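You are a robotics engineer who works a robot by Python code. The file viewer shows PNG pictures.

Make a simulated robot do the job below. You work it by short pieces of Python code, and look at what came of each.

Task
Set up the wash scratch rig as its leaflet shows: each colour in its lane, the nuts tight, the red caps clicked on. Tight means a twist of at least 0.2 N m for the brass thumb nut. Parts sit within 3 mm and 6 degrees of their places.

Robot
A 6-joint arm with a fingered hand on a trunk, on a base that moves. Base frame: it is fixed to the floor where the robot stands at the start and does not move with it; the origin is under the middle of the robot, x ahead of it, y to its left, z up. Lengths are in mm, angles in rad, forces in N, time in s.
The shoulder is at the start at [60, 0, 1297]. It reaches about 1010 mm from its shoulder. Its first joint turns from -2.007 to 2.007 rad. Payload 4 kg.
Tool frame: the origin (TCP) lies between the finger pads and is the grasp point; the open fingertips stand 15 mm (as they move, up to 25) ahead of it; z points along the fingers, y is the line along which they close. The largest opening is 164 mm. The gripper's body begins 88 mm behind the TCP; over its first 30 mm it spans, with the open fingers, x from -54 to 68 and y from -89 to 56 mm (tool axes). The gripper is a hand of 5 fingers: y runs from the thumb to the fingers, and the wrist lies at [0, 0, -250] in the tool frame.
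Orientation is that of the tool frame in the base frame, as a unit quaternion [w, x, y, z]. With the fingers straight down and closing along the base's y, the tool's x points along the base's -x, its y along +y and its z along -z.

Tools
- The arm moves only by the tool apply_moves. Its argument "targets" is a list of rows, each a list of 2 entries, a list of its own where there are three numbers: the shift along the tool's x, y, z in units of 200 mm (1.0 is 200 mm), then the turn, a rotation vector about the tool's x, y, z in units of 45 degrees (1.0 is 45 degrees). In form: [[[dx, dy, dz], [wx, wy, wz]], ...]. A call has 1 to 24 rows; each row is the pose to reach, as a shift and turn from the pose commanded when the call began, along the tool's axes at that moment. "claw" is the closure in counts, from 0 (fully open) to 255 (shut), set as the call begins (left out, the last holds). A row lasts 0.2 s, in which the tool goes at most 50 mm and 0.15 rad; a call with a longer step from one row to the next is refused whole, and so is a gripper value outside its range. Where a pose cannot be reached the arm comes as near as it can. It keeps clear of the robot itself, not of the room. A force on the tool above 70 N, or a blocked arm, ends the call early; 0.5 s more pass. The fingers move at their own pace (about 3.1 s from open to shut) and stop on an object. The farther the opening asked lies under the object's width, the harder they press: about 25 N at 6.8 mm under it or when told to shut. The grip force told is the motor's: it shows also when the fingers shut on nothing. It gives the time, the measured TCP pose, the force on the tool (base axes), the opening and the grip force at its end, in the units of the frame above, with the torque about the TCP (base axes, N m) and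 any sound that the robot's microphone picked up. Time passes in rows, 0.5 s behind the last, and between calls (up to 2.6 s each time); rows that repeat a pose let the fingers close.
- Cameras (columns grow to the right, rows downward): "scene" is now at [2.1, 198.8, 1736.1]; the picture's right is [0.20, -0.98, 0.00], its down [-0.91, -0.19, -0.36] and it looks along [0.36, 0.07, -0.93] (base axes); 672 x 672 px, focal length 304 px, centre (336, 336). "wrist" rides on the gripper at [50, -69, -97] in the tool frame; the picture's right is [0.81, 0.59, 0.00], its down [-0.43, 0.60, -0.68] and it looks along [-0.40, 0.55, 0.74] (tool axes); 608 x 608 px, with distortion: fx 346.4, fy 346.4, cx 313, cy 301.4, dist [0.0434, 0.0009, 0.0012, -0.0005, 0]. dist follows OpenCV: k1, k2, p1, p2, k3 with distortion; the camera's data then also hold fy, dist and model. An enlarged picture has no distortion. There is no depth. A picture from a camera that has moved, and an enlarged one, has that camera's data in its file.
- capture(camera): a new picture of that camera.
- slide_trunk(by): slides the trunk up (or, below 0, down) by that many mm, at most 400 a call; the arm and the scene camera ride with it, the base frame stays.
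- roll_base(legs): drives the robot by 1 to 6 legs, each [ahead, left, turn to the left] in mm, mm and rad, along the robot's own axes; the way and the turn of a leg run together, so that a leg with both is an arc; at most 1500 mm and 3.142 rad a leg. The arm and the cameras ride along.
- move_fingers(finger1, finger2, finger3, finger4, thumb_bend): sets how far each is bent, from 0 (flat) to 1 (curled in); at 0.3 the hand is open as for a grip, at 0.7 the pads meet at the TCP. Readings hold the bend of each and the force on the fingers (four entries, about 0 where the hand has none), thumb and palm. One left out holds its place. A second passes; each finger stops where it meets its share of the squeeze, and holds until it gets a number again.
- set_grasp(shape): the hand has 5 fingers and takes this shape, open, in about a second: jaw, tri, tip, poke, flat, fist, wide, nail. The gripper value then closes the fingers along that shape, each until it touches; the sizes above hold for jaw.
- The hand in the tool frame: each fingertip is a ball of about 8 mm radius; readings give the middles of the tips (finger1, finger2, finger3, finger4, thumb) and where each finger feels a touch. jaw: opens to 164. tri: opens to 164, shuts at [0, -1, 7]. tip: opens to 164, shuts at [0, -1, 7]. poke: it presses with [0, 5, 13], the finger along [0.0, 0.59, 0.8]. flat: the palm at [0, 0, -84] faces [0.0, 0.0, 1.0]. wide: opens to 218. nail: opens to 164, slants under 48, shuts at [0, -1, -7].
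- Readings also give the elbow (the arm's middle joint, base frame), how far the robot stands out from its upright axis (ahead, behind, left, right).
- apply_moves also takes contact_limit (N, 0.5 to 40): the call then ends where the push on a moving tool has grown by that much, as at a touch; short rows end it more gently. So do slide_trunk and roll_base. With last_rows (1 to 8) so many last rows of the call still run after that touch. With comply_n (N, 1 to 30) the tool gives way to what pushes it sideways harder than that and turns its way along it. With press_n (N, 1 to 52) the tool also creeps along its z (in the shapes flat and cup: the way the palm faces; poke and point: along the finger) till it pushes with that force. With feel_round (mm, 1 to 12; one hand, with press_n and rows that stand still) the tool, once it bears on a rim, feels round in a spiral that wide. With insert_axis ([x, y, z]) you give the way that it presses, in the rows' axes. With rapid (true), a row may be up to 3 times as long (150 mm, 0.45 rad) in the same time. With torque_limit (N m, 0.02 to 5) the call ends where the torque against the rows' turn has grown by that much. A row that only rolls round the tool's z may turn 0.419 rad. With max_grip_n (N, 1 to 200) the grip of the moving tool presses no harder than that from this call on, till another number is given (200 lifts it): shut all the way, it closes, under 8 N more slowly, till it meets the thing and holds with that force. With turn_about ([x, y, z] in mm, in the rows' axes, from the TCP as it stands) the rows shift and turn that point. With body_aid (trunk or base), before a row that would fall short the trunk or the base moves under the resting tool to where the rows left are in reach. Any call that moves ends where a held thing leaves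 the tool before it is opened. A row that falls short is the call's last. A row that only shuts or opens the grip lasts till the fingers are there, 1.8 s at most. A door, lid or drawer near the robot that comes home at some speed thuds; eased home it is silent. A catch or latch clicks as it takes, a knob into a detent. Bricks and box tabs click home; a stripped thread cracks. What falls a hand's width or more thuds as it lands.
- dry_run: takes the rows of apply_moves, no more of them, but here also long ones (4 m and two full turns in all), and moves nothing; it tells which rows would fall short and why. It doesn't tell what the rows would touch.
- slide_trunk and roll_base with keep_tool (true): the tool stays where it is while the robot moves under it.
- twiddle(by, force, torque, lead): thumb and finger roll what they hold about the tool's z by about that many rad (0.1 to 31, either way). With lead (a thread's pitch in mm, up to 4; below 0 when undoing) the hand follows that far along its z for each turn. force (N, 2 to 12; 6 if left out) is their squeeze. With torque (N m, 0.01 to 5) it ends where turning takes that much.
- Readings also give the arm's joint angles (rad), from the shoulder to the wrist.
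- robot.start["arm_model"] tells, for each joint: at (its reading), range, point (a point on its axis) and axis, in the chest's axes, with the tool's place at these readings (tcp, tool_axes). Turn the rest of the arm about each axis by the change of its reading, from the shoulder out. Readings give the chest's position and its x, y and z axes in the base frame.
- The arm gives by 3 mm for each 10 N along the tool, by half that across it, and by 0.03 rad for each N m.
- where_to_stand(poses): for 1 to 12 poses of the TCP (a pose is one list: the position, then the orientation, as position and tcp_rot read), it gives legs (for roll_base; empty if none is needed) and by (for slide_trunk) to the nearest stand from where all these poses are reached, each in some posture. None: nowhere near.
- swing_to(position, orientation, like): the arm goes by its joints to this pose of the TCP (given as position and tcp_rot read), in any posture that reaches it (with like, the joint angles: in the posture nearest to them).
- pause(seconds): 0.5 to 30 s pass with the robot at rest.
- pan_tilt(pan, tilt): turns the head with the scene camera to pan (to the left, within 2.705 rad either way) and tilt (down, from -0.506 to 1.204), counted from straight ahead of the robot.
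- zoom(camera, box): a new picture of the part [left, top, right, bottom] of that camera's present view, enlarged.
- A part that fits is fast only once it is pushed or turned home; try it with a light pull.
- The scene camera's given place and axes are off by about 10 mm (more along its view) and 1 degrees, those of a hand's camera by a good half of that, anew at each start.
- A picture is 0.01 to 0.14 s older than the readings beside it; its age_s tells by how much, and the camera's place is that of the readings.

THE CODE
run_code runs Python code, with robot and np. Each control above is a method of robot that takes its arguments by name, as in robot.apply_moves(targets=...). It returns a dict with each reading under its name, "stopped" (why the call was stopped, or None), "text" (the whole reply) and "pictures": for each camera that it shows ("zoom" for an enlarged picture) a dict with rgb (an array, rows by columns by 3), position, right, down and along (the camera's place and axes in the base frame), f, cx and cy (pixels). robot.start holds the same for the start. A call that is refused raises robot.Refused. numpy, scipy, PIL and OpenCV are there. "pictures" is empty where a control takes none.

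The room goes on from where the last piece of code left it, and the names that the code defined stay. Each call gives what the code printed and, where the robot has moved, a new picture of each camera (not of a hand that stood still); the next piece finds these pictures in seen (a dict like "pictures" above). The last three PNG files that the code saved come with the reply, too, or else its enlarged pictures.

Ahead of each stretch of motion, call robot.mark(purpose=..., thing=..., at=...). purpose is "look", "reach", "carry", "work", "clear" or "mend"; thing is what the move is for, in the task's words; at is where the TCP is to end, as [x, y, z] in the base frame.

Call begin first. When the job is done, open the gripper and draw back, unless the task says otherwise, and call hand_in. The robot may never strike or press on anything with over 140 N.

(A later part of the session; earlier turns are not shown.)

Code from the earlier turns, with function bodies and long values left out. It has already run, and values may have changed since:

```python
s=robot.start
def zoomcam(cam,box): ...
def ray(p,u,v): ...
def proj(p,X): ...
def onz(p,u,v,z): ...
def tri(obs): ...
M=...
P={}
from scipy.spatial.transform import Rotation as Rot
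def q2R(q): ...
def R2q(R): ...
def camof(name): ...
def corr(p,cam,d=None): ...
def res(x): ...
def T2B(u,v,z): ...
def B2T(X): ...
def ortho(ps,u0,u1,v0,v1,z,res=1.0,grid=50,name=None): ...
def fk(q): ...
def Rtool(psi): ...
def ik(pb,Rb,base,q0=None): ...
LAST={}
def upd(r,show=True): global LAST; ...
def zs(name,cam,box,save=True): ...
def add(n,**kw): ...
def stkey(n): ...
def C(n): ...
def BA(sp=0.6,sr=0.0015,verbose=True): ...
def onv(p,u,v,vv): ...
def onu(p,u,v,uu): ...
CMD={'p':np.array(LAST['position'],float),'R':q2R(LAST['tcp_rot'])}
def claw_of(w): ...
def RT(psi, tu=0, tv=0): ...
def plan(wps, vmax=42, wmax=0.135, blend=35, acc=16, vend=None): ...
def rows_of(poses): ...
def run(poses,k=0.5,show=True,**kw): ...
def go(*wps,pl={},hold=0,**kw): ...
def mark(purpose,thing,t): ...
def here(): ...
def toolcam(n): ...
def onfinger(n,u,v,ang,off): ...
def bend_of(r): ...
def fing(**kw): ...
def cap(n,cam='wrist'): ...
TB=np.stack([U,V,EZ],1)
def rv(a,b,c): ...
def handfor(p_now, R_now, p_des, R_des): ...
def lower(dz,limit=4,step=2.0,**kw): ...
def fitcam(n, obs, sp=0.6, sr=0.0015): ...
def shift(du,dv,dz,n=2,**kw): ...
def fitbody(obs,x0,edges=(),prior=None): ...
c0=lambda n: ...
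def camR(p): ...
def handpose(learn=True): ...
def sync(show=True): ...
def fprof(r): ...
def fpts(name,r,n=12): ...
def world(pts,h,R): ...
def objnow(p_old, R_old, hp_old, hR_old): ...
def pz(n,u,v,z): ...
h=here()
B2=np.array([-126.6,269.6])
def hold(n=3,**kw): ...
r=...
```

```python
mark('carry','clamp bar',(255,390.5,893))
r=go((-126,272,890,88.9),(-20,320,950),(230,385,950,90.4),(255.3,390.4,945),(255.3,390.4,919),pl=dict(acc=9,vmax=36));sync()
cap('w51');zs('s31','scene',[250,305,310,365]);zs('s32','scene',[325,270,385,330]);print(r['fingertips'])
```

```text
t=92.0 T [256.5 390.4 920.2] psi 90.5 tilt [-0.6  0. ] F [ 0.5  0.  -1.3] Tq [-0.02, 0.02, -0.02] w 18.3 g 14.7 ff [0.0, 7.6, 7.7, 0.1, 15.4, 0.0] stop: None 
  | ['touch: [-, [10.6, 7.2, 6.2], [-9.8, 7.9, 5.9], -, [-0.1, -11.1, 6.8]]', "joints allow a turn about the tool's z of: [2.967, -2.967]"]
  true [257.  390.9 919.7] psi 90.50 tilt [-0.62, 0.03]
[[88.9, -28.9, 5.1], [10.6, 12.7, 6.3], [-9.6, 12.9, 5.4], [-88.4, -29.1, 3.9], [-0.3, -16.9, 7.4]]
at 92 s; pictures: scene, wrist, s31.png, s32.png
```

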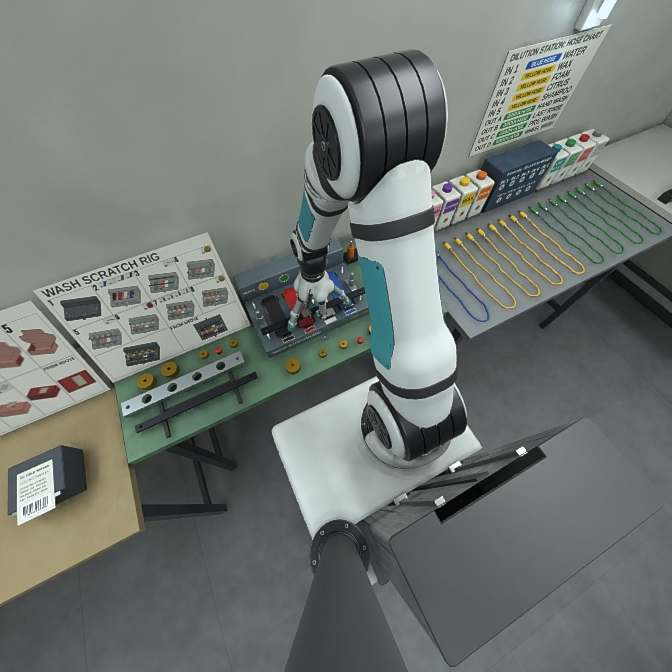

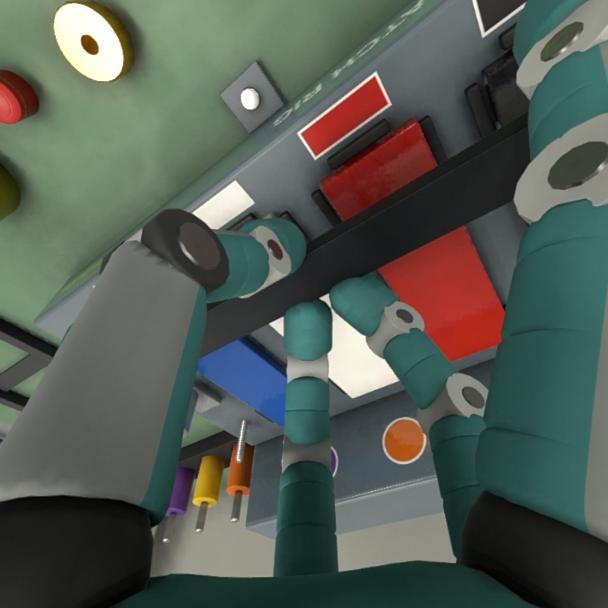

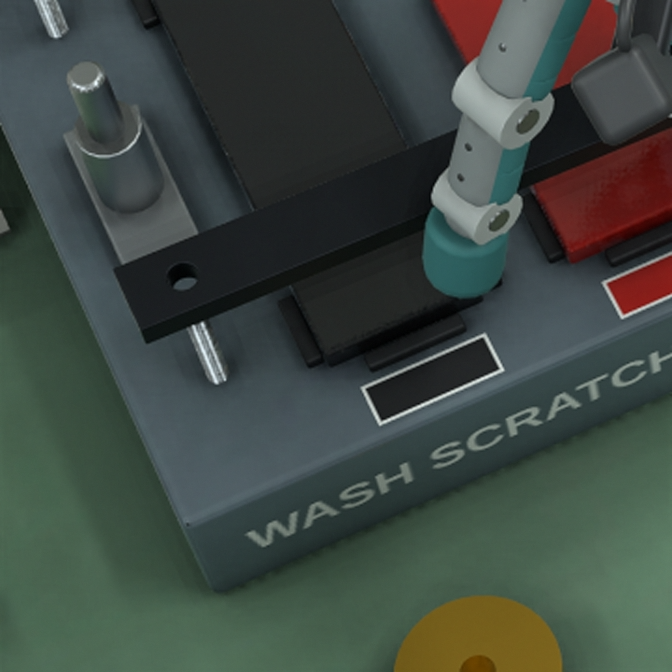

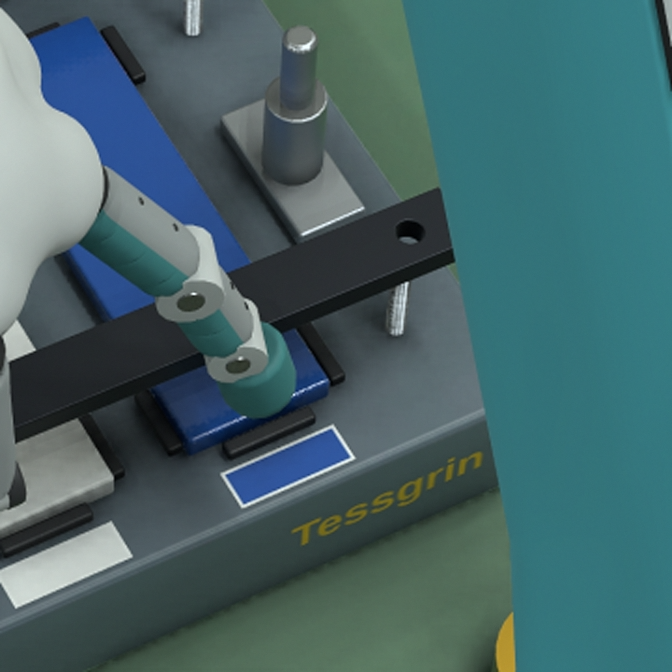

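```python
zs('w52','wrist',[330,110,530,310]);zs('w53','wrist',[180,280,380,480]);zs('w54','wrist',[210,50,410,250])
```

```text
at 92 s; pictures: w52.png, w53.png, w54.png
```

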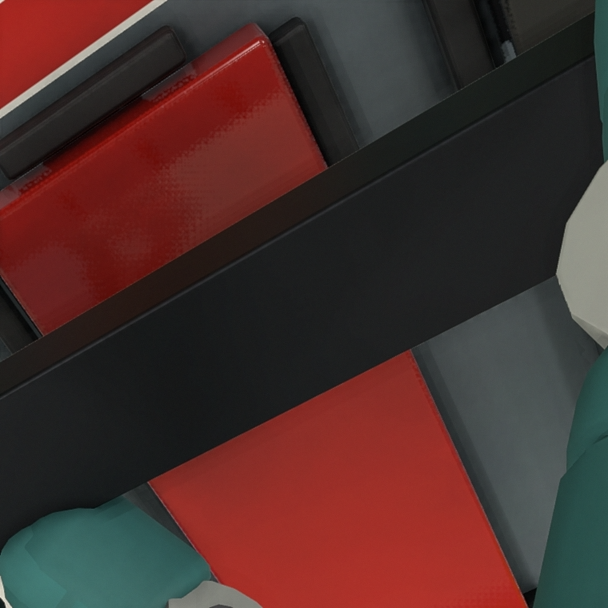

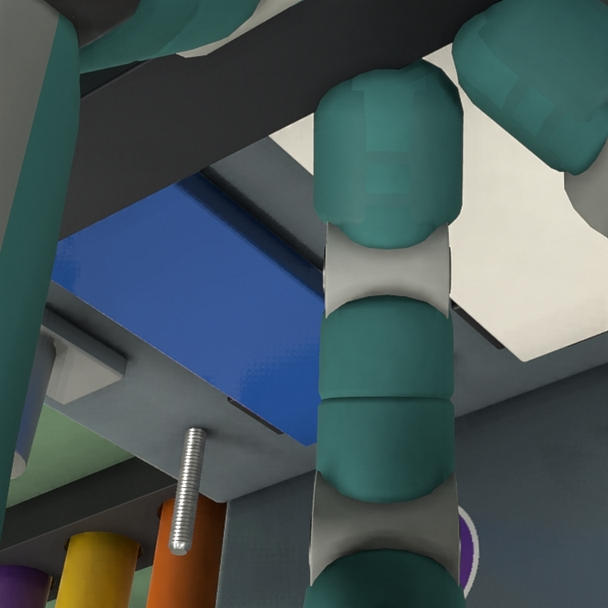

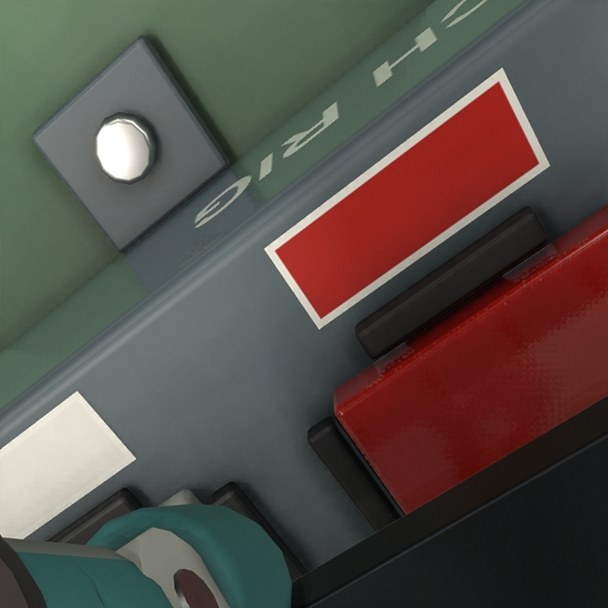

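```python
add('w54',lr1=(264,248),lr2=(502,68),lr3=(551,166),lr4=(319,330),screw=(122,149));add('w53',studBR=(179,551));add('w51',nut2=(89.5,44.5),ho=(234,520),hy=(199,531),hp=(164,541))
add('s31',lk1=(504,371),lk2=(381,424),lk3=(361,387),lk4=(487,333),postL=(86,77));add('s32',lb1=(356,458),lb2=(242,507),lb3=(220,474),lb4=(335,425),postR=(299,38))
add('w40',hp=(364.5,490.5),hy=(465,456),wh_fl=(461.5,100),wh_bl=(488,191),wh_br=(221,344))
BA(verbose=['studFR','postR','studBR','postL','studFL','studBL','lr1','ho','hy','hp','hg'])
BW,BT,BH=10.0,9.0,154.8
tb=[(-170,BW,0),(170,BW,0)];tf=[(-170,-BW,0),(170,-BW,0)];bf=[(-170,-BW,-BT),(170,-BW,-BT)]
pp,RR=fitbody([('s31',183,275.5,(-BH,0,0)),('s32',410.5,231,(BH,0,0))],[255,390,913,0,0,0],
 edges=[('w52',148,482,*tb),('w52',412,350,*tb),('w52',556,276,*tb),('w53',58,241,*tb),('w53',176,183,*tb),('w53',268,136,*tb),('w52',2,396,*tf),('w52',596,54,*tf),('w52',43,337,*bf),('w52',328,168,*bf)])
print(pp+RR@[-BH,0,0],pp+RR@[BH,0,0],pp+RR@[-BH,0,-BT],pp+RR@[BH,0,-BT])
print('stud feet',pz('s31',218,379,864.7),pz('s32',395,331,864.7))
```

```text
cost 389.5 n 683 scene [ 1.2  6.5 -2.9] [-0.73, -0.03, 0.79] wrist [-0.1 -0.9  1.9] [0.24, 0.79, -0.67] sd [0.4 0.8 0.9]
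  st s [-0.   0.1 -0.6] [0.01, 0.0, -0.01]
  st s [-0.   0.  -0.2] [-0.0, -0.01, 0.04]
  st s [ 0.  -0.2  0.4] [-0.0, 0.01, -0.02]
  st s [ 0.  -0.   0.1] [-0.0, 0.0, 0.04]
  st s [-0.1  0.1  0.1] [-0.01, -0.02, -0.01]
  st s [ 0.1 -0.   0.2] [-0.0, 0.01, -0.03]
  st s [-0.   0.1 -0.1] [0.0, 0.0, 0.0]
  st w [-0.2 -0.3  0.6] [0.08, 0.02, 0.01]
  st w [ 0.3  0.6 -0.3] [-0.02, -0.0, 0.03]
  st w [ 0.2 -0.6 -0.5] [0.03, -0.03, 0.08]
  st w [-0.3  0.   0.3] [-0.01, -0.01, -0.02]
  st w [-0.  -0.1  0.7] [0.01, -0.0, -0.05]
  st w [ 0.4 -0.1 -0.1] [0.03, 0.01, 0.04]
  st w [-0.1  0.6 -0.1] [-0.11, 0.01, -0.05]
  st w [-0.1 -0.2  0. ] [0.01, 0.04, -0.04]
  st w [-0.1  0.2 -0.3] [-0.02, -0.0, -0.02]
postR [409.2 452.9 924. ] [0.4 0.4 1.2] [1.5 0.6 0.6 1.  0.4 1. ]
studFR [409.3 390.5 896.6] [0.4 0.4 1.2] [0.6 0.3 0.4 0.3 0.7 1.2]
studBR [408.7 514.5 896.5] [0.5 0.5 1.2] [0.8 0.5 0.1 1.  0.2]
hg [627.4 594.7 903.3] [0.9 0.8 1.3] [0.3 0.4 0.9 1.8]
hp [579.1 593.5 903.4] [0.9 0.7 1.3] [0.7 0.7 2.4 0.2]
hy [531.7 593.1 903.3] [0.8 0.7 1.3] [1.  0.9 0.6 0.8]
ho [483.3 592.9 903.4] [0.8 0.7 1.3] [1.3 0.5 2.5 0.8]
lr1 [237.7 355.5 864.5] [0.4 0.4 1.2] [0.4 1.4 0.2 2.1 0.5 2.8 2.1 1.5 0.3]
studFL [100.  388.4 896.5] [0.6 0.6 1.2] [1.  1.7 1.  0.8 0.3]
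postL [ 99.3 450.8 924. ] [0.6 0.6 1.2] [0.6 0.7 1.4 0.8 1.5 0.8 0.8]
studBL [ 99.2 512.5 896.5] [0.6 0.7 1.2] [0.6 0.8 0.3 0.1]
  res [ 0.7  0.3 -0.   1.5  0.2 -0.9  0.   1.5  0.1  0.5 -0.5  1.1 -1.   0.4] 
  pose [256.  391.6 908.4] [4.26, 0.41, -0.37]
[101.2 392.6 909.5] [410.8 390.7 907.2] [101.2 393.3 900.5] [410.8 391.3 898.2]
stud feet [ 99.1 387.4 864.7] [408.3 389.3 864.7]
at 92 s; pictures: none, as the robot has not moved
```

```python
M['nut2']=[o for o in M['nut2'] if o[0]!='w51'];add('w51',nut1=(89.5,44.5))
BA(verbose=['studFR','studFL','nut1'])
BW=9.8;tb=[(-170,BW,0),(170,BW,0)];tf=[(-170,-BW,0),(170,-BW,0)];bf=[(-170,-BW,-BT),(170,-BW,-BT)]
E=[('w52',148,482,*tb),('w52',412,350,*tb),('w52',556,276,*tb),('w53',58,241,*tb),('w53',176,183,*tb),('w53',268,136,*tb),('w52',2,396,*tf),('w52',596,54,*tf),('w52',43,337,*bf),('w52',328,168,*bf)]
pp,RR=fitbody([('s31',183,275.5,(-BH,0,0)),('s32',410.5,231,(BH,0,0))],[255,390,913,0,0,0],edges=E,prior=lambda p,R:[(p[2]-909.5)/1.0])
print(pp+RR@[-BH,0,-BT],pp+RR@[BH,0,-BT])
SF=(B2T(P['studFL'])+B2T(P['studFR']))/2;d=B2T(P['studFR'])-B2T(P['studFL']);yawR=np.degrees(np.arctan2(d[1],d[0]));print(SF,yawR)
rvec=np.degrees(Rot.from_matrix(RR).as_rotvec())
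h0=(CMD['p'].copy(),CMD['R'].copy())
h,Rh=handfor(pp,RR,(SF[0],SF[1]-0.3,907.5),rv(rvec[0]*0.5,0,yawR));print(h)
r=go((*h,Rh),pl=dict(vmax=4),k=0);sync()
p2,R2=objnow(pp,RR,*h0);print(p2+R2@[-BH,0,-BT],p2+R2@[BH,0,-BT])
zs('s33','scene',[250,305,310,365]);zs('s34','scene',[325,270,385,330]);zs('w55','wrist',[330,110,530,310]);print(r['fingertips'])
```

```text
cost 133.4 n 683 scene [ 1.2  6.6 -2.9] [-0.73, -0.03, 0.8] wrist [-0.1 -0.9  1.9] [0.25, 0.79, -0.68] sd [0.4 0.8 0.9]
  st s [-0.   0.1 -0.6] [0.01, -0.0, -0.02]
  st s [-0.   0.  -0.2] [0.0, -0.01, 0.04]
  st s [ 0.  -0.2  0.4] [-0.0, 0.01, -0.02]
  st s [ 0.  -0.   0.1] [-0.0, 0.0, 0.04]
  st s [-0.1  0.1  0.1] [-0.02, -0.02, -0.0]
  st s [ 0.1 -0.   0.2] [-0.0, 0.01, -0.03]
  st s [-0.   0.1 -0.1] [0.0, 0.0, 0.0]
  st w [-0.2 -0.3  0.7] [0.07, 0.02, -0.01]
  st w [ 0.3  0.6 -0.3] [-0.02, 0.0, 0.03]
  st w [ 0.2 -0.6 -0.5] [0.03, -0.03, 0.09]
  st w [-0.3  0.   0.3] [-0.01, -0.01, -0.02]
  st w [-0.  -0.1  0.6] [0.01, -0.0, -0.04]
  st w [ 0.4 -0.1 -0.1] [0.03, 0.01, 0.04]
  st w [-0.1  0.6 -0.1] [-0.11, 0.01, -0.05]
  st w [-0.1 -0.2  0.1] [0.01, 0.04, -0.03]
  st w [-0.1  0.2 -0.3] [-0.02, -0.0, -0.02]
nut1 [295.3 287.8 832.1] [0.4 0.4 1.3] [0.3 0.2 0.2 0.1 0.4 0.2 0.4]
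studFR [409.3 390.5 896.6] [0.4 0.4 1.2] [0.6 0.3 0.3 0.3 0.7 1.3]
studFL [100.  388.4 896.5] [0.6 0.6 1.2] [1.  1.7 1.  0.8 0.2]
  res [ 0.8  0.8  0.   1.3  0.2 -0.8  0.2  1.2 -0.1  0.3 -0.3  0.9 -0.7  0.4  0.2] 
  pose [255.9 390.7 909.7] [4.73, 0.78, -0.12]
[101.  391.7 902.9] [410.6 391.2 898.6]
[254.7 389.5 896.6] 0.3959665495186074
[255.5 389.7 917.5]
t=92.7 T [254.9 389.3 915.8] psi 91.0 tilt [ 0.5 -2.4] F [ 0.3  1.  -1.6] Tq [0.03, -0.02, -0.02] w 17.5 g 13.8 ff [0.0, 7.6, 7.7, 0.0, 15.4, 0.0] stop: None 
  | ['touch: [-, [9.9, 8.2, 5.4], [-10.5, 7.9, 5.9], -, [0.4, -11.9, 7.3]]', "joints allow a turn about the tool's z of: [2.967, -2.967]"]
  true [255.3 387.9 917. ] psi 90.93 tilt [0.47, -2.47]
[ 99.8 386.7 897.2] [409.3 388.6 898.8]
[[88.9, -28.9, 5.1], [10.6, 12.7, 6.3], [-9.6, 12.9, 5.4], [-88.4, -29.1, 3.9], [-0.3, -16.9, 7.4]]
at 93 s; pictures: scene, wrist, s33.png, s34.png, w55.png
```

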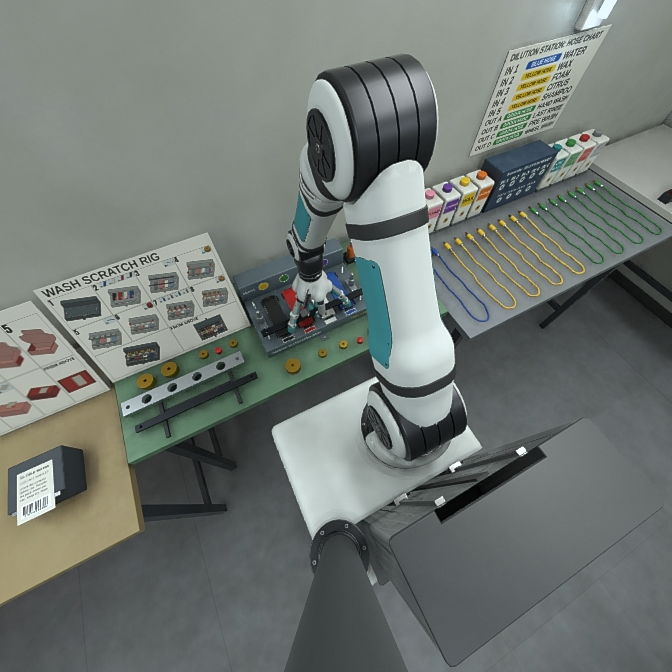

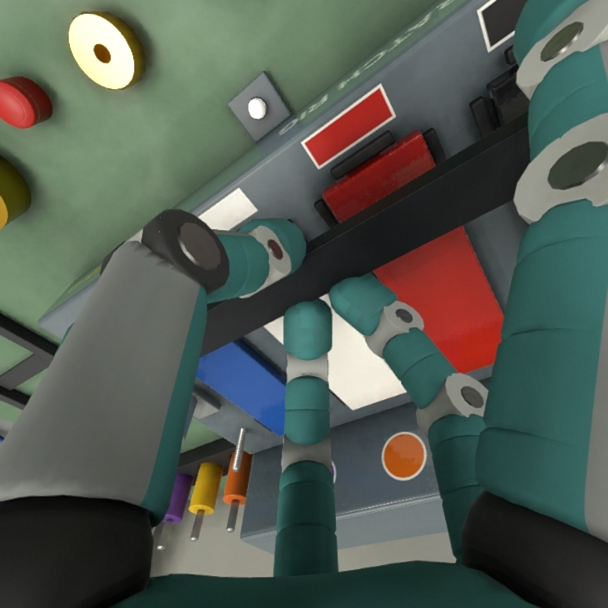

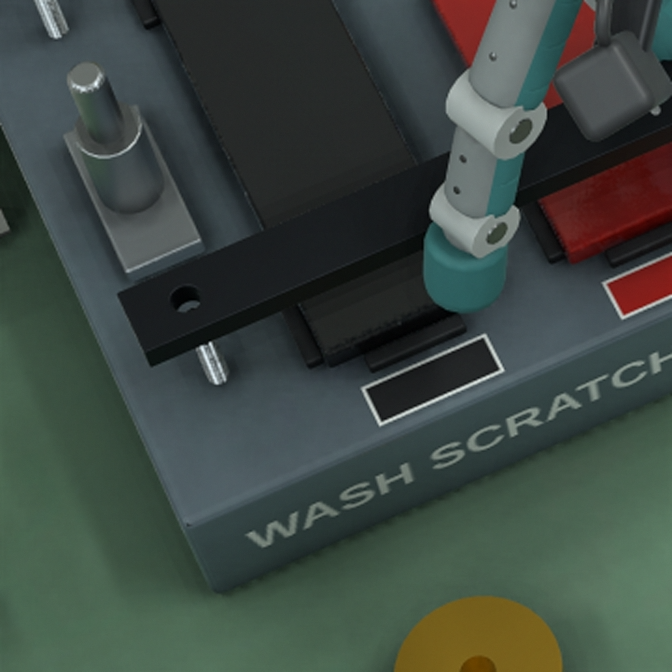

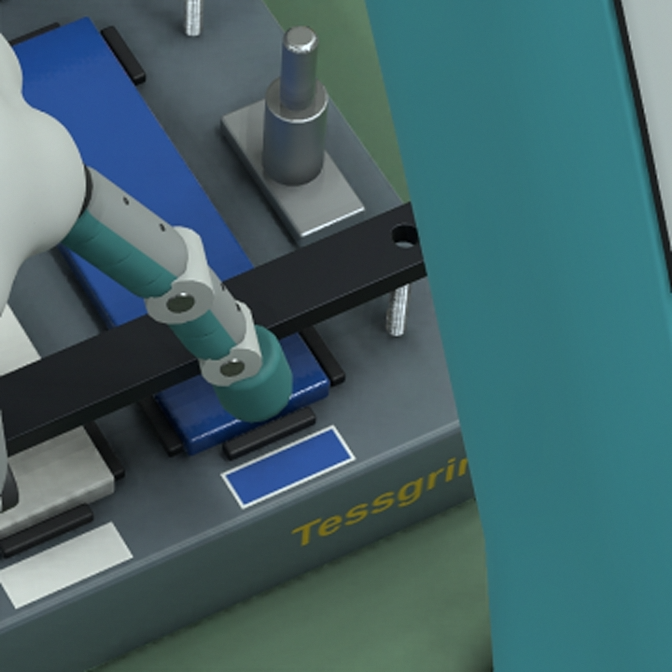

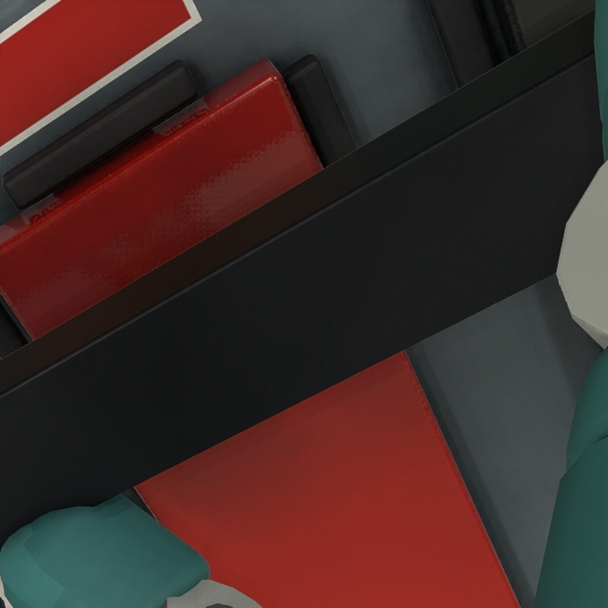

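```python
def seq(ds,**kw):
    return run([(CMD['p']+T2B(*d),CMD['R']) for d in ds],k=0,**kw)
r=seq([(0,1.4,-0.3),(0,1.4,-3),(0,1.4,-6),(0,1.4,-9),(0,1.4,-12)],contact_limit=4);sync()
p2,R2=objnow(pp,RR,*h0);print(p2+R2@[-BH,0,-BT],p2+R2@[BH,0,-BT])
zs('s33','scene',[250,305,310,365]);zs('s34','scene',[325,270,385,330]);print(r['fingertips'])
```

```text
off by [-1.2  2.1 -2.2] [0.  0.1 0.2]
t=94.0 T [254.2 391.4 902.8] psi 91.1 tilt [ 0.4 -2.4] F [-0.5 -1.  -1.6] Tq [-0.0, -0.03, -0.02] w 17.4 g 14.3 ff [0.0, 8.1, 8.0, 0.0, 16.1, 0.0] stop: None 
  | ['touch: [-, [9.9, 8.2, 5.6], [-10.5, 7.1, 5.7], -, [-0.8, -12.3, 6.2]]', "joints allow a turn about the tool's z of: [2.967, -2.967]"]
  true [255.8 392.5 903.2] psi 91.04 tilt [0.5, -2.41]
[100.3 391.1 883.3] [409.8 393.6 885. ]
[[88.9, -28.9, 5.1], [10.6, 12.7, 6.3], [-9.6, 12.9, 5.4], [-88.4, -29.1, 3.9], [-0.3, -16.9, 7.4]]
at 94 s; pictures: scene, wrist, s33.png, s34.png
```

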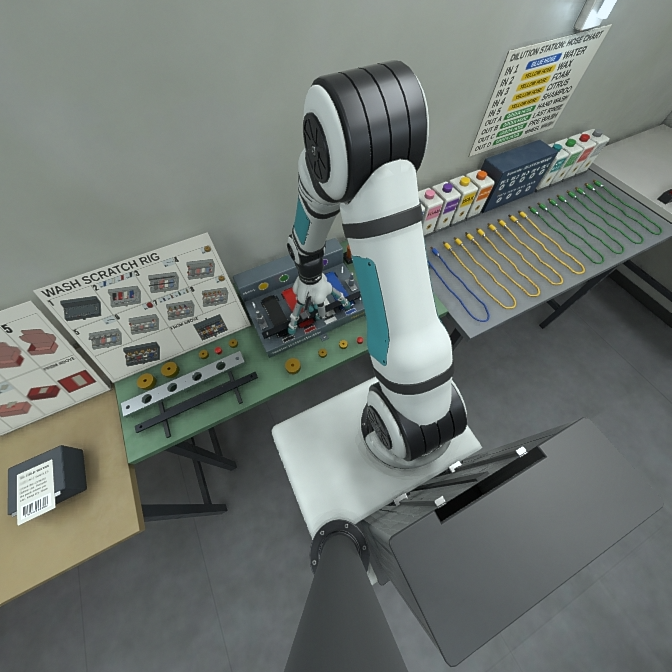

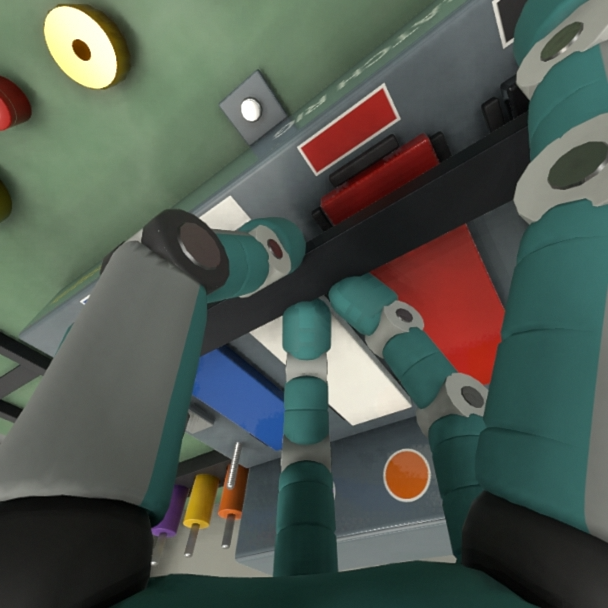

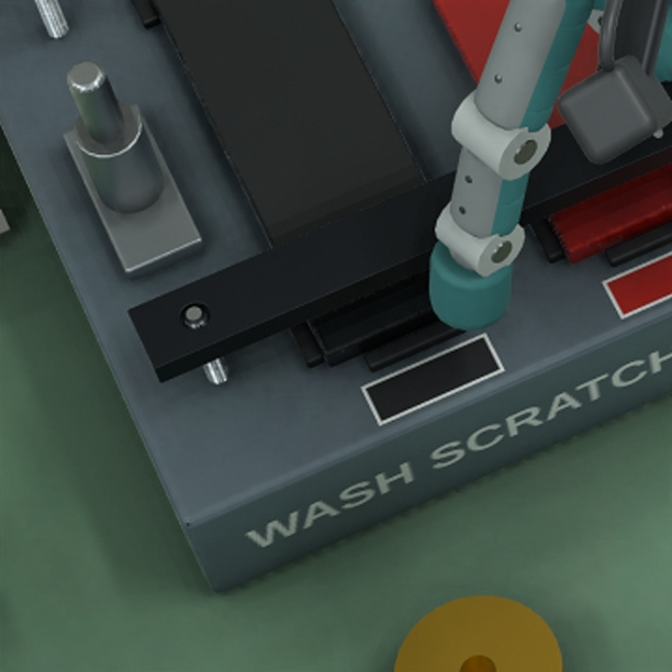

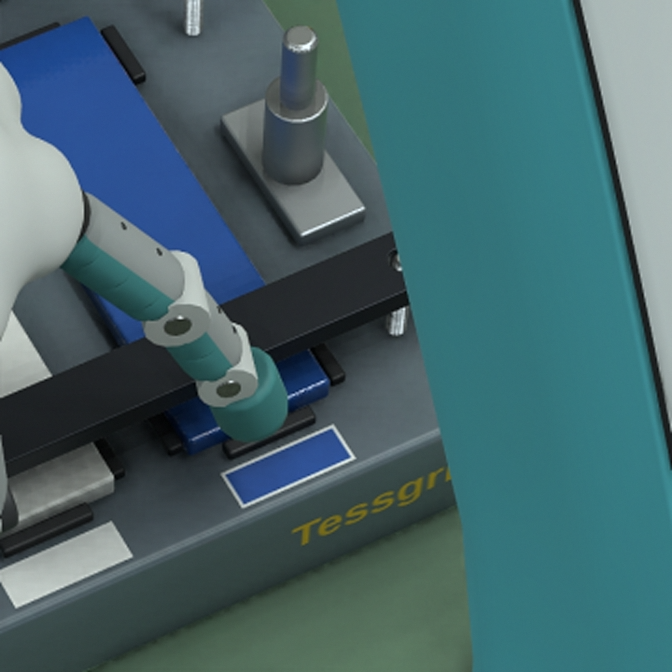

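```python
LOG=[]
_run0=run
def run(poses,**kw):
    p0,R0=handpose(False);c0=(CMD['p'].copy(),CMD['R'].copy());q0=LAST['joint angles'];ch0=LAST['chest position']
    r=_run0(poses,**kw);p1,R1=handpose()
    LOG.append(dict(p0=p0,R0=R0,c0=c0,poses=poses,p1=p1,R1=R1,q0=q0,q1=r['joint angles'],stopped=r['stopped'],F=r['ft_force'],kw=kw,ch0=ch0,ch1=r['chest position']))
    return r
r=seq([(0,-1.5,-4),(0,-1.5,-8),(0,-1.5,-11),(0,-1.5,-13),(0,-1.5,-15)],contact_limit=3);sync()
mark('clear','clamp bar',(255,388,950))
r=hold(1,w=34);print(r['fingertips'])
zs('s33','scene',[250,305,310,365]);zs('s34','scene',[325,270,385,330]);
```

```text
off by [-1.7 -2.   1.6] [-0.   0.1  0.1]
t=95.4 T [254.1 389.1 889.8] psi 91.1 tilt [ 0.4 -2.4] F [ 0.1  1.7 -0.4] Tq [0.02, -0.01, 0.02] w 17.2 g 13.8 ff [0.1, 8.1, 9.2, 0.0, 15.8, 0.0] stop: None 
  | ['touch: [-, [9.9, 8.2, 6.5], [-10.7, 7.7, 6.8], -, [0.0, -12.2, 6.9]]', "joints allow a turn about the tool's z of: [2.967, -2.967]"]
  true [255.2 389.9 888.4] psi 91.08 tilt [0.5, -2.37]
  off by [-1.3 -1.3  1.4] [0.1 0.1 0.1]
t=97.1 T [253.8 388.6 889.8] psi 91.2 tilt [ 0.4 -2.3] F [ 1.  -0.8  2.1] Tq [0.06, 0.01, -0.02] w 36.3 g 0.0 ff [0.0, 1.3, 1.1, 0.1, 0.1, 0.1] stop: None 
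  | ['mean force: [0.69, 0.24, 1.08]', 'touch: [-, [13.2, 24.3, 15.8], [-14.3, 20.0, 16.3], -, -]', "joints allow a turn about the tool's z of: [2.967, -2.967]"]
[[109.7, -35.8, -7.9], [16.6, 22.1, 6.4], [-16.1, 20.8, 8.1], [-110.4, -36.7, -7.8], [-0.6, -25.0, 7.4]]
at 97 s; pictures: scene, wrist, s33.png, s34.png
```

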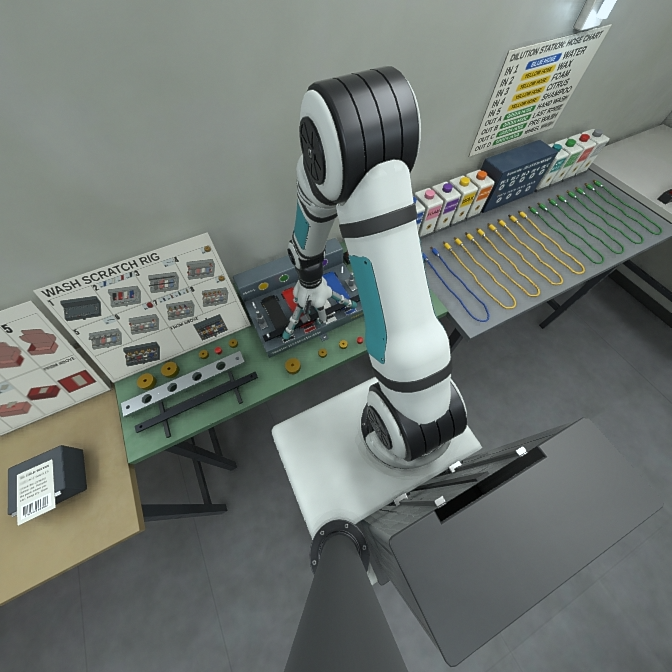

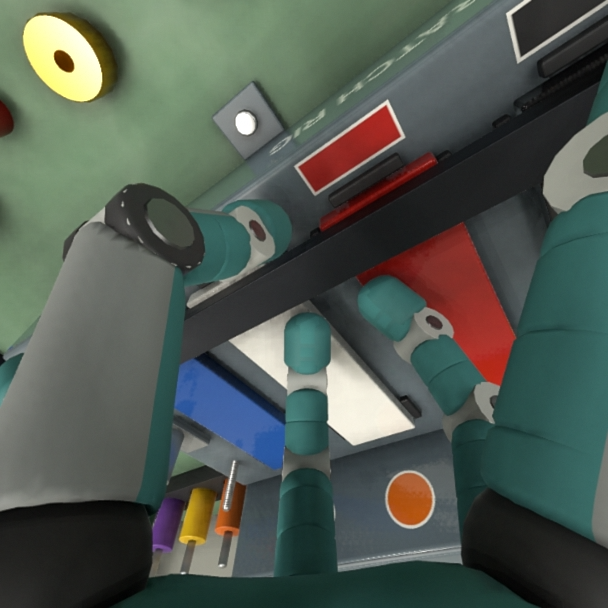

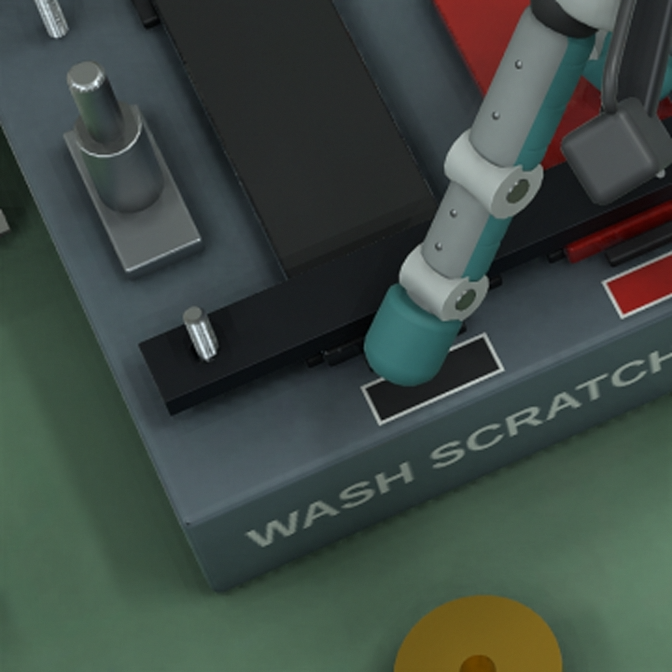

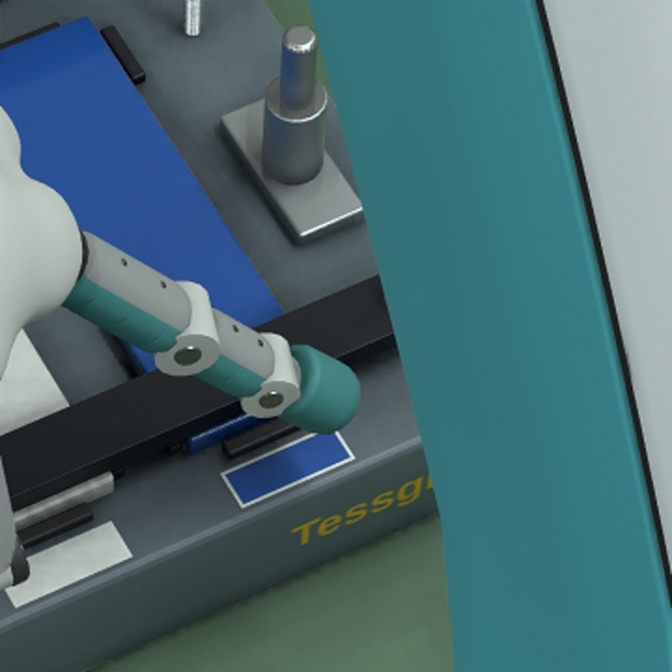

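```python
def boxd(X,lo_,hi_): return np.linalg.norm(np.maximum(np.maximum(np.array(lo_)-X,X-np.array(hi_)),0),axis=1)
WALL=([79,548.0,860],[431,612,933])
print('wall v from wrist',B2T(onz(C('w53'),222,503,864.7)),B2T(onz(C('w53'),606,364,864.7)))
for zbar in(880.7,888,896):
  for tv in(12,15,18,21):
    R=RT(90.4,0,tv);out=[]
    for r_ in(16.5,22):
        mid=B2T(R@np.array([0,-2,7.]));h=np.array([254,513.5,zbar-3.5])-mid
        out.append(boxd(world(fpts('f2',r_),h,R),*WALL).min()-9)
    print(zbar,tv,h,np.array(out))
```

```text
wall v from wrist [429.2 549.1 864.7] [299.6 548.9 864.7]
880.7 12 [254.  514.  884.5] [-2.1 -6.6]
880.7 15 [254.  513.6 884.5] [ 0.7 -3.7]
880.7 18 [254.  513.2 884.5] [ 3.7 -0.5]
880.7 21 [254.  512.9 884.5] [6.8 2.4]
888 12 [254.  514.  891.8] [-1.1 -5.6]
888 15 [254.  513.6 891.8] [ 1.6 -2.6]
888 18 [254.  513.2 891.8] [ 4.4 -0.1]
888 21 [254.  512.9 891.8] [6.9 2.6]
896 12 [254.  514.  899.8] [ 0.3 -4. ]
896 15 [254.  513.6 899.8] [ 2.7 -1.8]
896 18 [254.  513.2 899.8] [5.  0.5]
896 21 [254.  512.9 899.8] [7.2 2.7]
at 97 s; pictures: none, as the robot has not moved
```

```python
zs('s35','scene',[215,335,275,395]);zs('s36','scene',[115,390,175,450])
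print(proj(C('s35'),P['b1R']),proj(C('s36'),P['b1L']))
```

```text
[[413.2 461.9]] [[291.8 410.3]]
at 97 s; pictures: s35.png, s36.png
```

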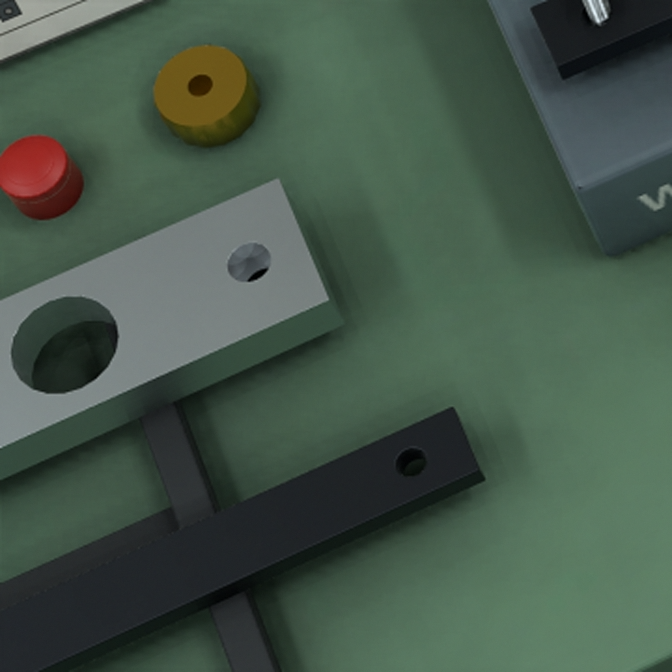

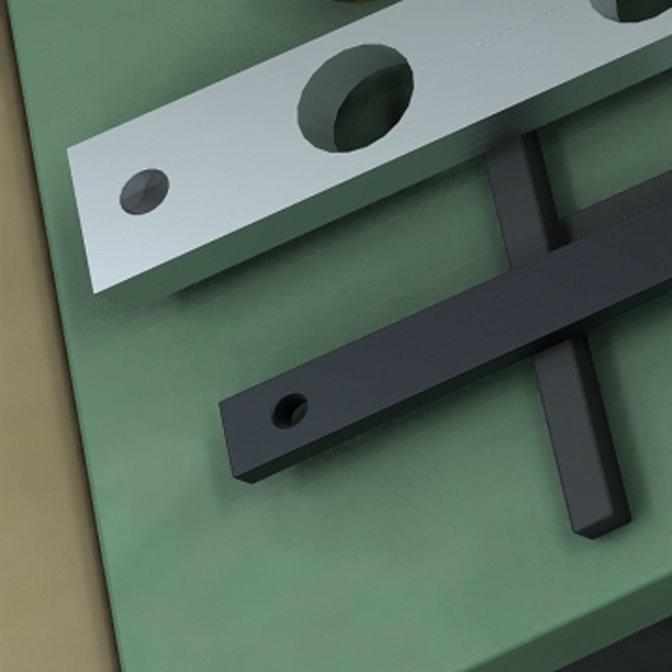

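```python
sync();h=here();B1=np.array([-144.5,310.8]);mark('reach','clamp bar',(*B1,842))
r=go((h[0],h[1]-2,940,91),(100,340,965),(-130,308,920,90.4,0,14),(*B1,890),(*B1,858),w=31,pl=dict(vend=10));sync()
cap('w56');ortho([C('w56')],-220,-20,260,380,837.3,0.25,grid=10,name='a');print(r['fingertips'])
```

```text
true [254.8 389.5 888.3] psi 91.08 tilt [0.5, -2.34]
  off by [-2.1  0.8  0.6] [ 0.1 -0.1  0.2]
t=100.5 T [-146.6  311.6  858.6] psi 90.6 tilt [ 0.1 14. ] F [-1.1  0.1 -0.1] Tq [0.0, 0.01, 0.02] w 29.7 g 0.1 ff [0.0, 0.0, 0.1, 0.0, 0.0, 0.1] stop: None 
  | ["joints allow a turn about the tool's z of: [1.571, -4.363]"]
  true [-145.2  312.6  858.8] psi 90.56 tilt [0.01, 13.85]
[[111.5, -35.8, -10.5], [14.4, 18.6, 6.1], [-14.5, 19.4, 6.8], [-111.1, -36.4, -9.0], [0.1, -23.9, 6.9]]
at 101 s; pictures: scene, wrist, a.png
```

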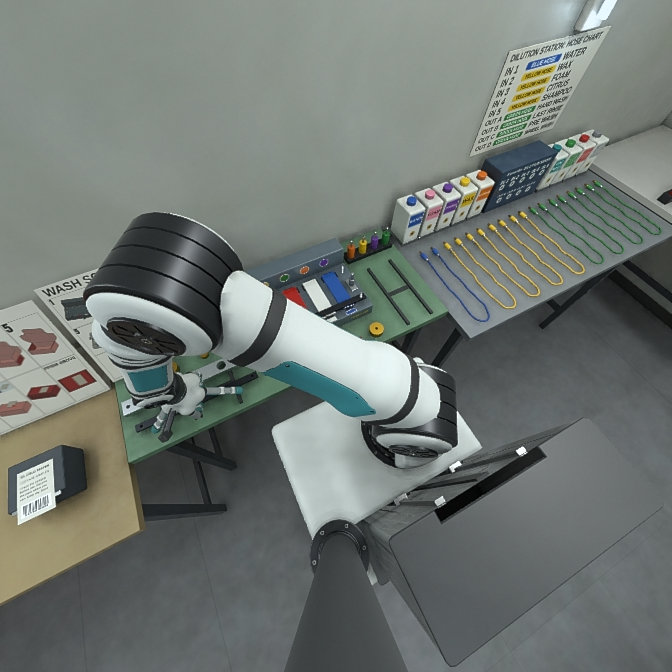

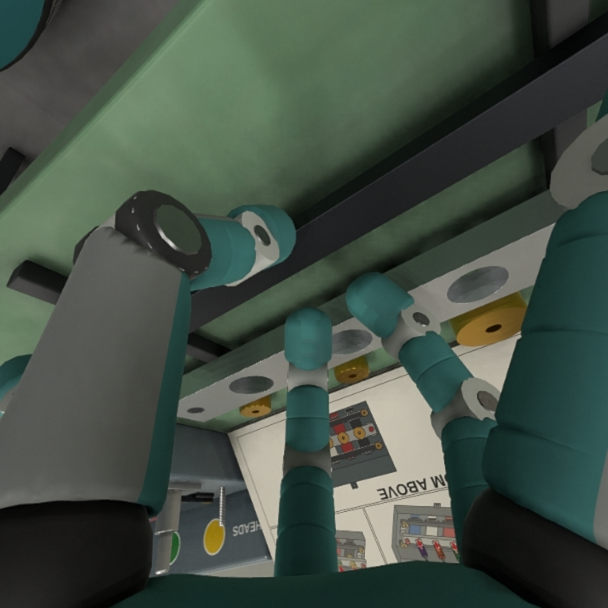

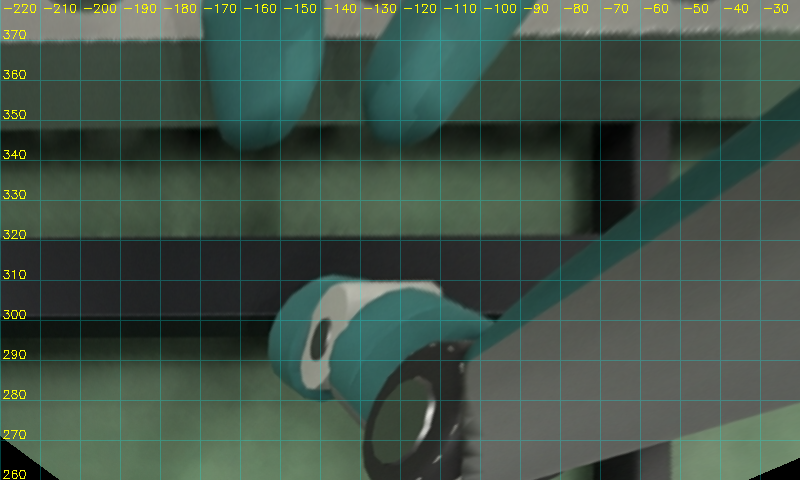

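```python
TRUE={}
def settrue():
    TRUE['p'],TRUE['R']=handpose()
def showtrue():
    y=B2T(TRUE['R'][:,1]);return '%s psi %.2f tilt %s'%(B2T(TRUE['p']),np.degrees(np.arctan2(y[1],y[0])),np.round(np.degrees(np.arcsin(B2T(TRUE['R'][:,2])[:2])),2).tolist())
def upd(r,show=True):
    global LAST
    LAST=r;settrue()
    if show:
        print('t=%.1f'%r['time'],showtrue(),'F',B2T(r['ft_force']),'Tq',np.round(B2T(r['wrist_torque']),2).tolist(),'w',r['gripper_width'],'g',r['finger_force'],'ff',r['finger forces'])
        for l in r['text'].split('\n'):
            if l.split(':')[0] not in s and not l.startswith('joints allow'): print('   |',l)
    return r
def run(poses,k=0.5,show=True,**kw):
    if 'w' in kw: kw['claw']=claw_of(kw.pop('w'))
    while poses:
        n=len(poses) if len(poses)<=24 else min(24,(len(poses)+1)//2)
        part,poses=poses[:n],poses[n:]
        L=dict(p0=TRUE['p'].copy(),R0=TRUE['R'].copy(),c0=(CMD['p'].copy(),CMD['R'].copy()),poses=part,q0=LAST['joint angles'],kw=dict(kw),ch0=LAST['chest position'])
        r=upd(robot.apply_moves(targets=rows_of(part),**kw),show);kw.pop('claw',None)
        L.update(p1=TRUE['p'].copy(),R1=TRUE['R'].copy(),q1=r['joint angles'],stopped=r['stopped'],F=r['ft_force'],ch1=r['chest position']);LOG.append(L)
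        if r['stopped'] or 'press_n' in kw or 'comply_n' in kw or 'turn_about' in kw:
            CMD['p'],CMD['R']=TRUE['p'].copy(),TRUE['R'].copy();poses=[]
        else:
            p,R=part[-1];e=TRUE['p']-p;er=Rot.from_matrix(TRUE['R']@R.T).as_rotvec()
            if show: print('   err',B2T(e),np.round(np.degrees(B2T(er)),2).tolist())
            CMD['p']=p+k*e;CMD['R']=Rot.from_rotvec(max(k,0.5)*er).as_matrix()@R
    return r
def sync():
    settrue();CMD['p'],CMD['R']=TRUE['p'].copy(),TRUE['R'].copy()
def true(): return B2T(TRUE['p'])
def snap(): return (TRUE['p'].copy(),TRUE['R'].copy())
def handfor(p_now,R_now,p_des,R_des):
    D=R_des@R_now.T;return np.array(p_des)+D@(true()-np.array(p_now)),TB@D@TB.T@TRUE['R']
def objnow(p_old,R_old,hp_old,hR_old):
    D=TB.T@TRUE['R']@hR_old.T@TB;return true()+D@(np.array(p_old)-B2T(hp_old)),D@R_old
def seq(ds,k=0.5,**kw): return run([(CMD['p']+T2B(*d),CMD['R']) for d in ds],k=k,**kw)
def hold(n=1,**kw): return run([(CMD['p'],CMD['R'])]*n,k=0,**kw)
def fing(**kw):
    r=upd(robot.move_fingers(**kw));print('   tips',r['fingertips'],r['bend']);return r
LOG.clear();settrue();CMD['p']=T2B(-144.9,311.7,858.4)
r=go((-144.5,311,850,90.4,0,14),(-144.5,311,841.6),pl=dict(vmax=5,blend=3),contact_limit=2.5)
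print(r['fingertips'])
```

```text
t=102.2 [-146.   310.2  842.8] psi 90.17 tilt [0.02, 13.94] F [0.3 1.2 1. ] Tq [-0.01, -0.04, 0.0] w 30.6 g 0.2 ff [0.0, 0.0, 0.0, 0.1, 0.3, 0.0]
   | stopped in row 4: the force on the tool changed by as much as was asked; the commanded pose now lies on the row's line, as far along as the tool got
[[111.5, -35.8, -10.5], [14.4, 18.6, 6.1], [-14.5, 19.4, 6.8], [-111.1, -36.4, -9.0], [0.1, -23.9, 6.9]]
at 102 s; pictures: scene, wrist
```

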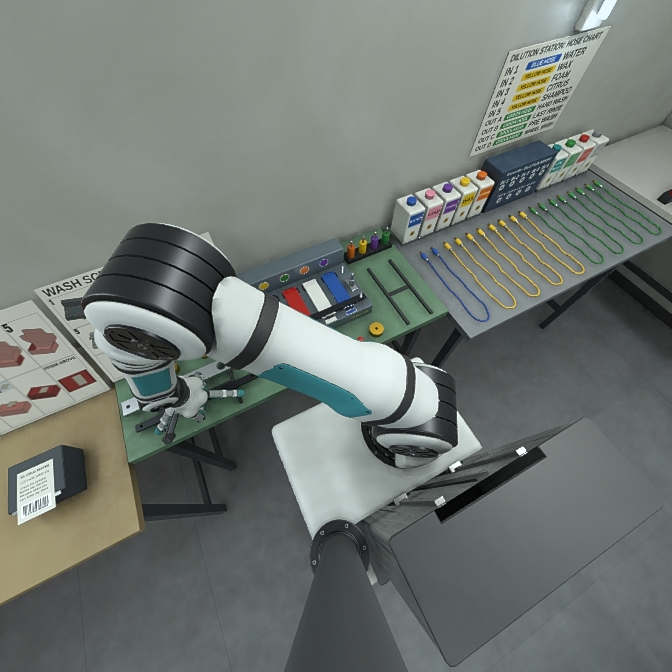

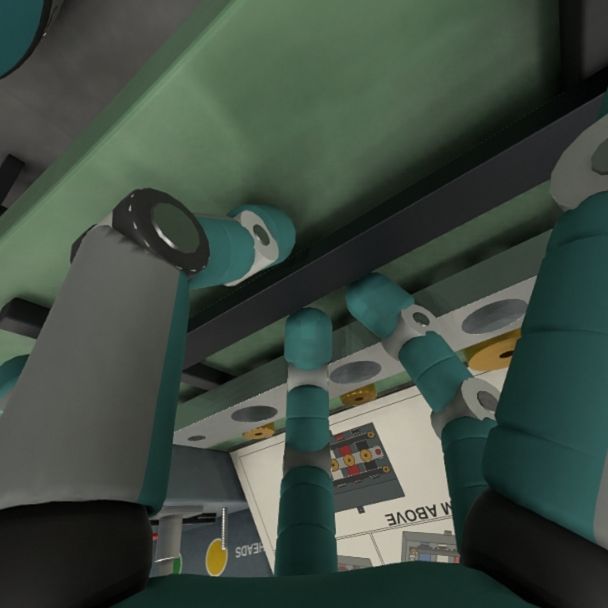

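```python
r=fing(finger2=0.70,finger3=0.70,thumb_bend=0.69)
zs('w57','wrist',[200,170,440,410])
```

```text
t=103.5 [-146.8  309.4  841.4] psi 90.29 tilt [-0.05, 14.02] F [ 0.3 -0.8  2. ] Tq [-0.03, 0.01, 0.02] w 100.1 g 7.3 ff [0.0, 3.4, 3.4, 0.0, 7.8, 0.0]
   | mean force: [-0.6, -0.78, 1.43]
   | touch: [-, [11.8, 12.1, 8.8], [-12.4, 13.5, 7.7], -, [0.2, -9.9, 11.4]]
   tips [[111.5, -35.8, -10.5], [11.3, 17.9, 10.4], [-12.3, 18.3, 9.6], [-111.1, -36.4, -9.0], [0.6, -14.1, 9.6]] [0.0, 0.62, 0.62, 0.0, 0.7]
at 103 s; pictures: scene, wrist, w57.png
```

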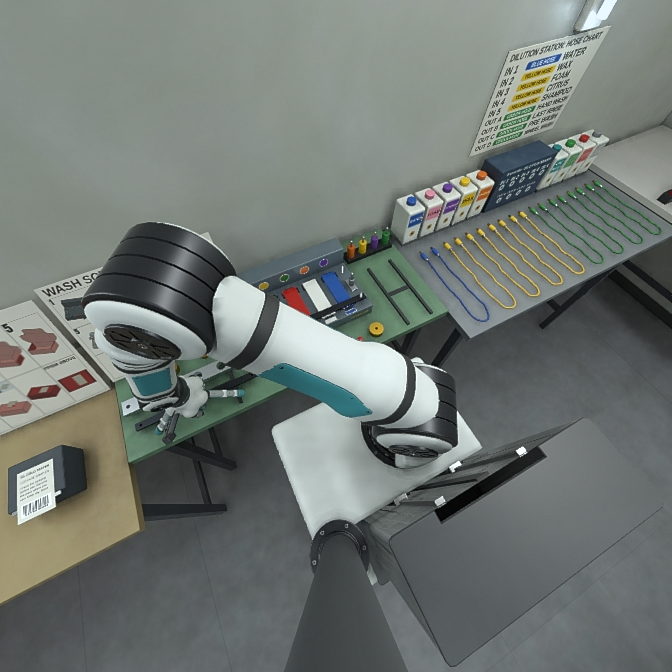

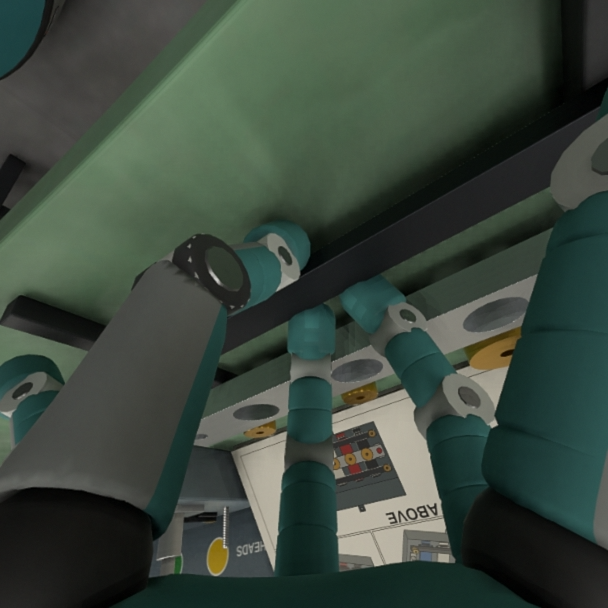

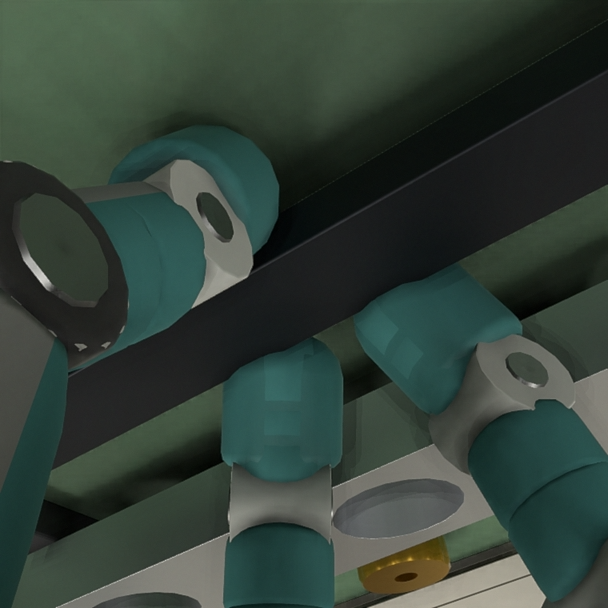

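```python
mark('carry','clamp bar',(252,512,890))
r=go((-146,312,900,90.3,0,14),(-20,370,970),(235,440,975),(252,508,968,90.4,0,18),(252,510,917),pl=dict(acc=9,vmax=36,vend=9))
cap('w58');zs('s37','scene',[240,275,300,335]);zs('s38','scene',[310,245,370,305]);print(r['fingertips'])
```

```text
t=108.0 [255.6 510.6 915.4] psi 90.55 tilt [0.05, 18.09] F [ 0.7 -0.3 -1.7] Tq [-0.01, -0.02, 0.01] w 100.7 g 9.4 ff [0.0, 4.9, 4.4, 0.0, 9.4, 0.1]
   | touch: [-, [11.9, 14.6, 10.8], [-12.8, 13.8, 9.8], -, [0.5, -5.8, 8.9]]
   err [ 3.6  0.6 -1.6] [0.09, -0.08, 0.1]
[[112.4, -36.3, -10.0], [11.0, 20.2, 12.3], [-12.2, 20.3, 10.2], [-110.4, -36.7, -10.1], [0.6, -11.3, 7.9]]
at 108 s; pictures: scene, wrist, s37.png, s38.png
```

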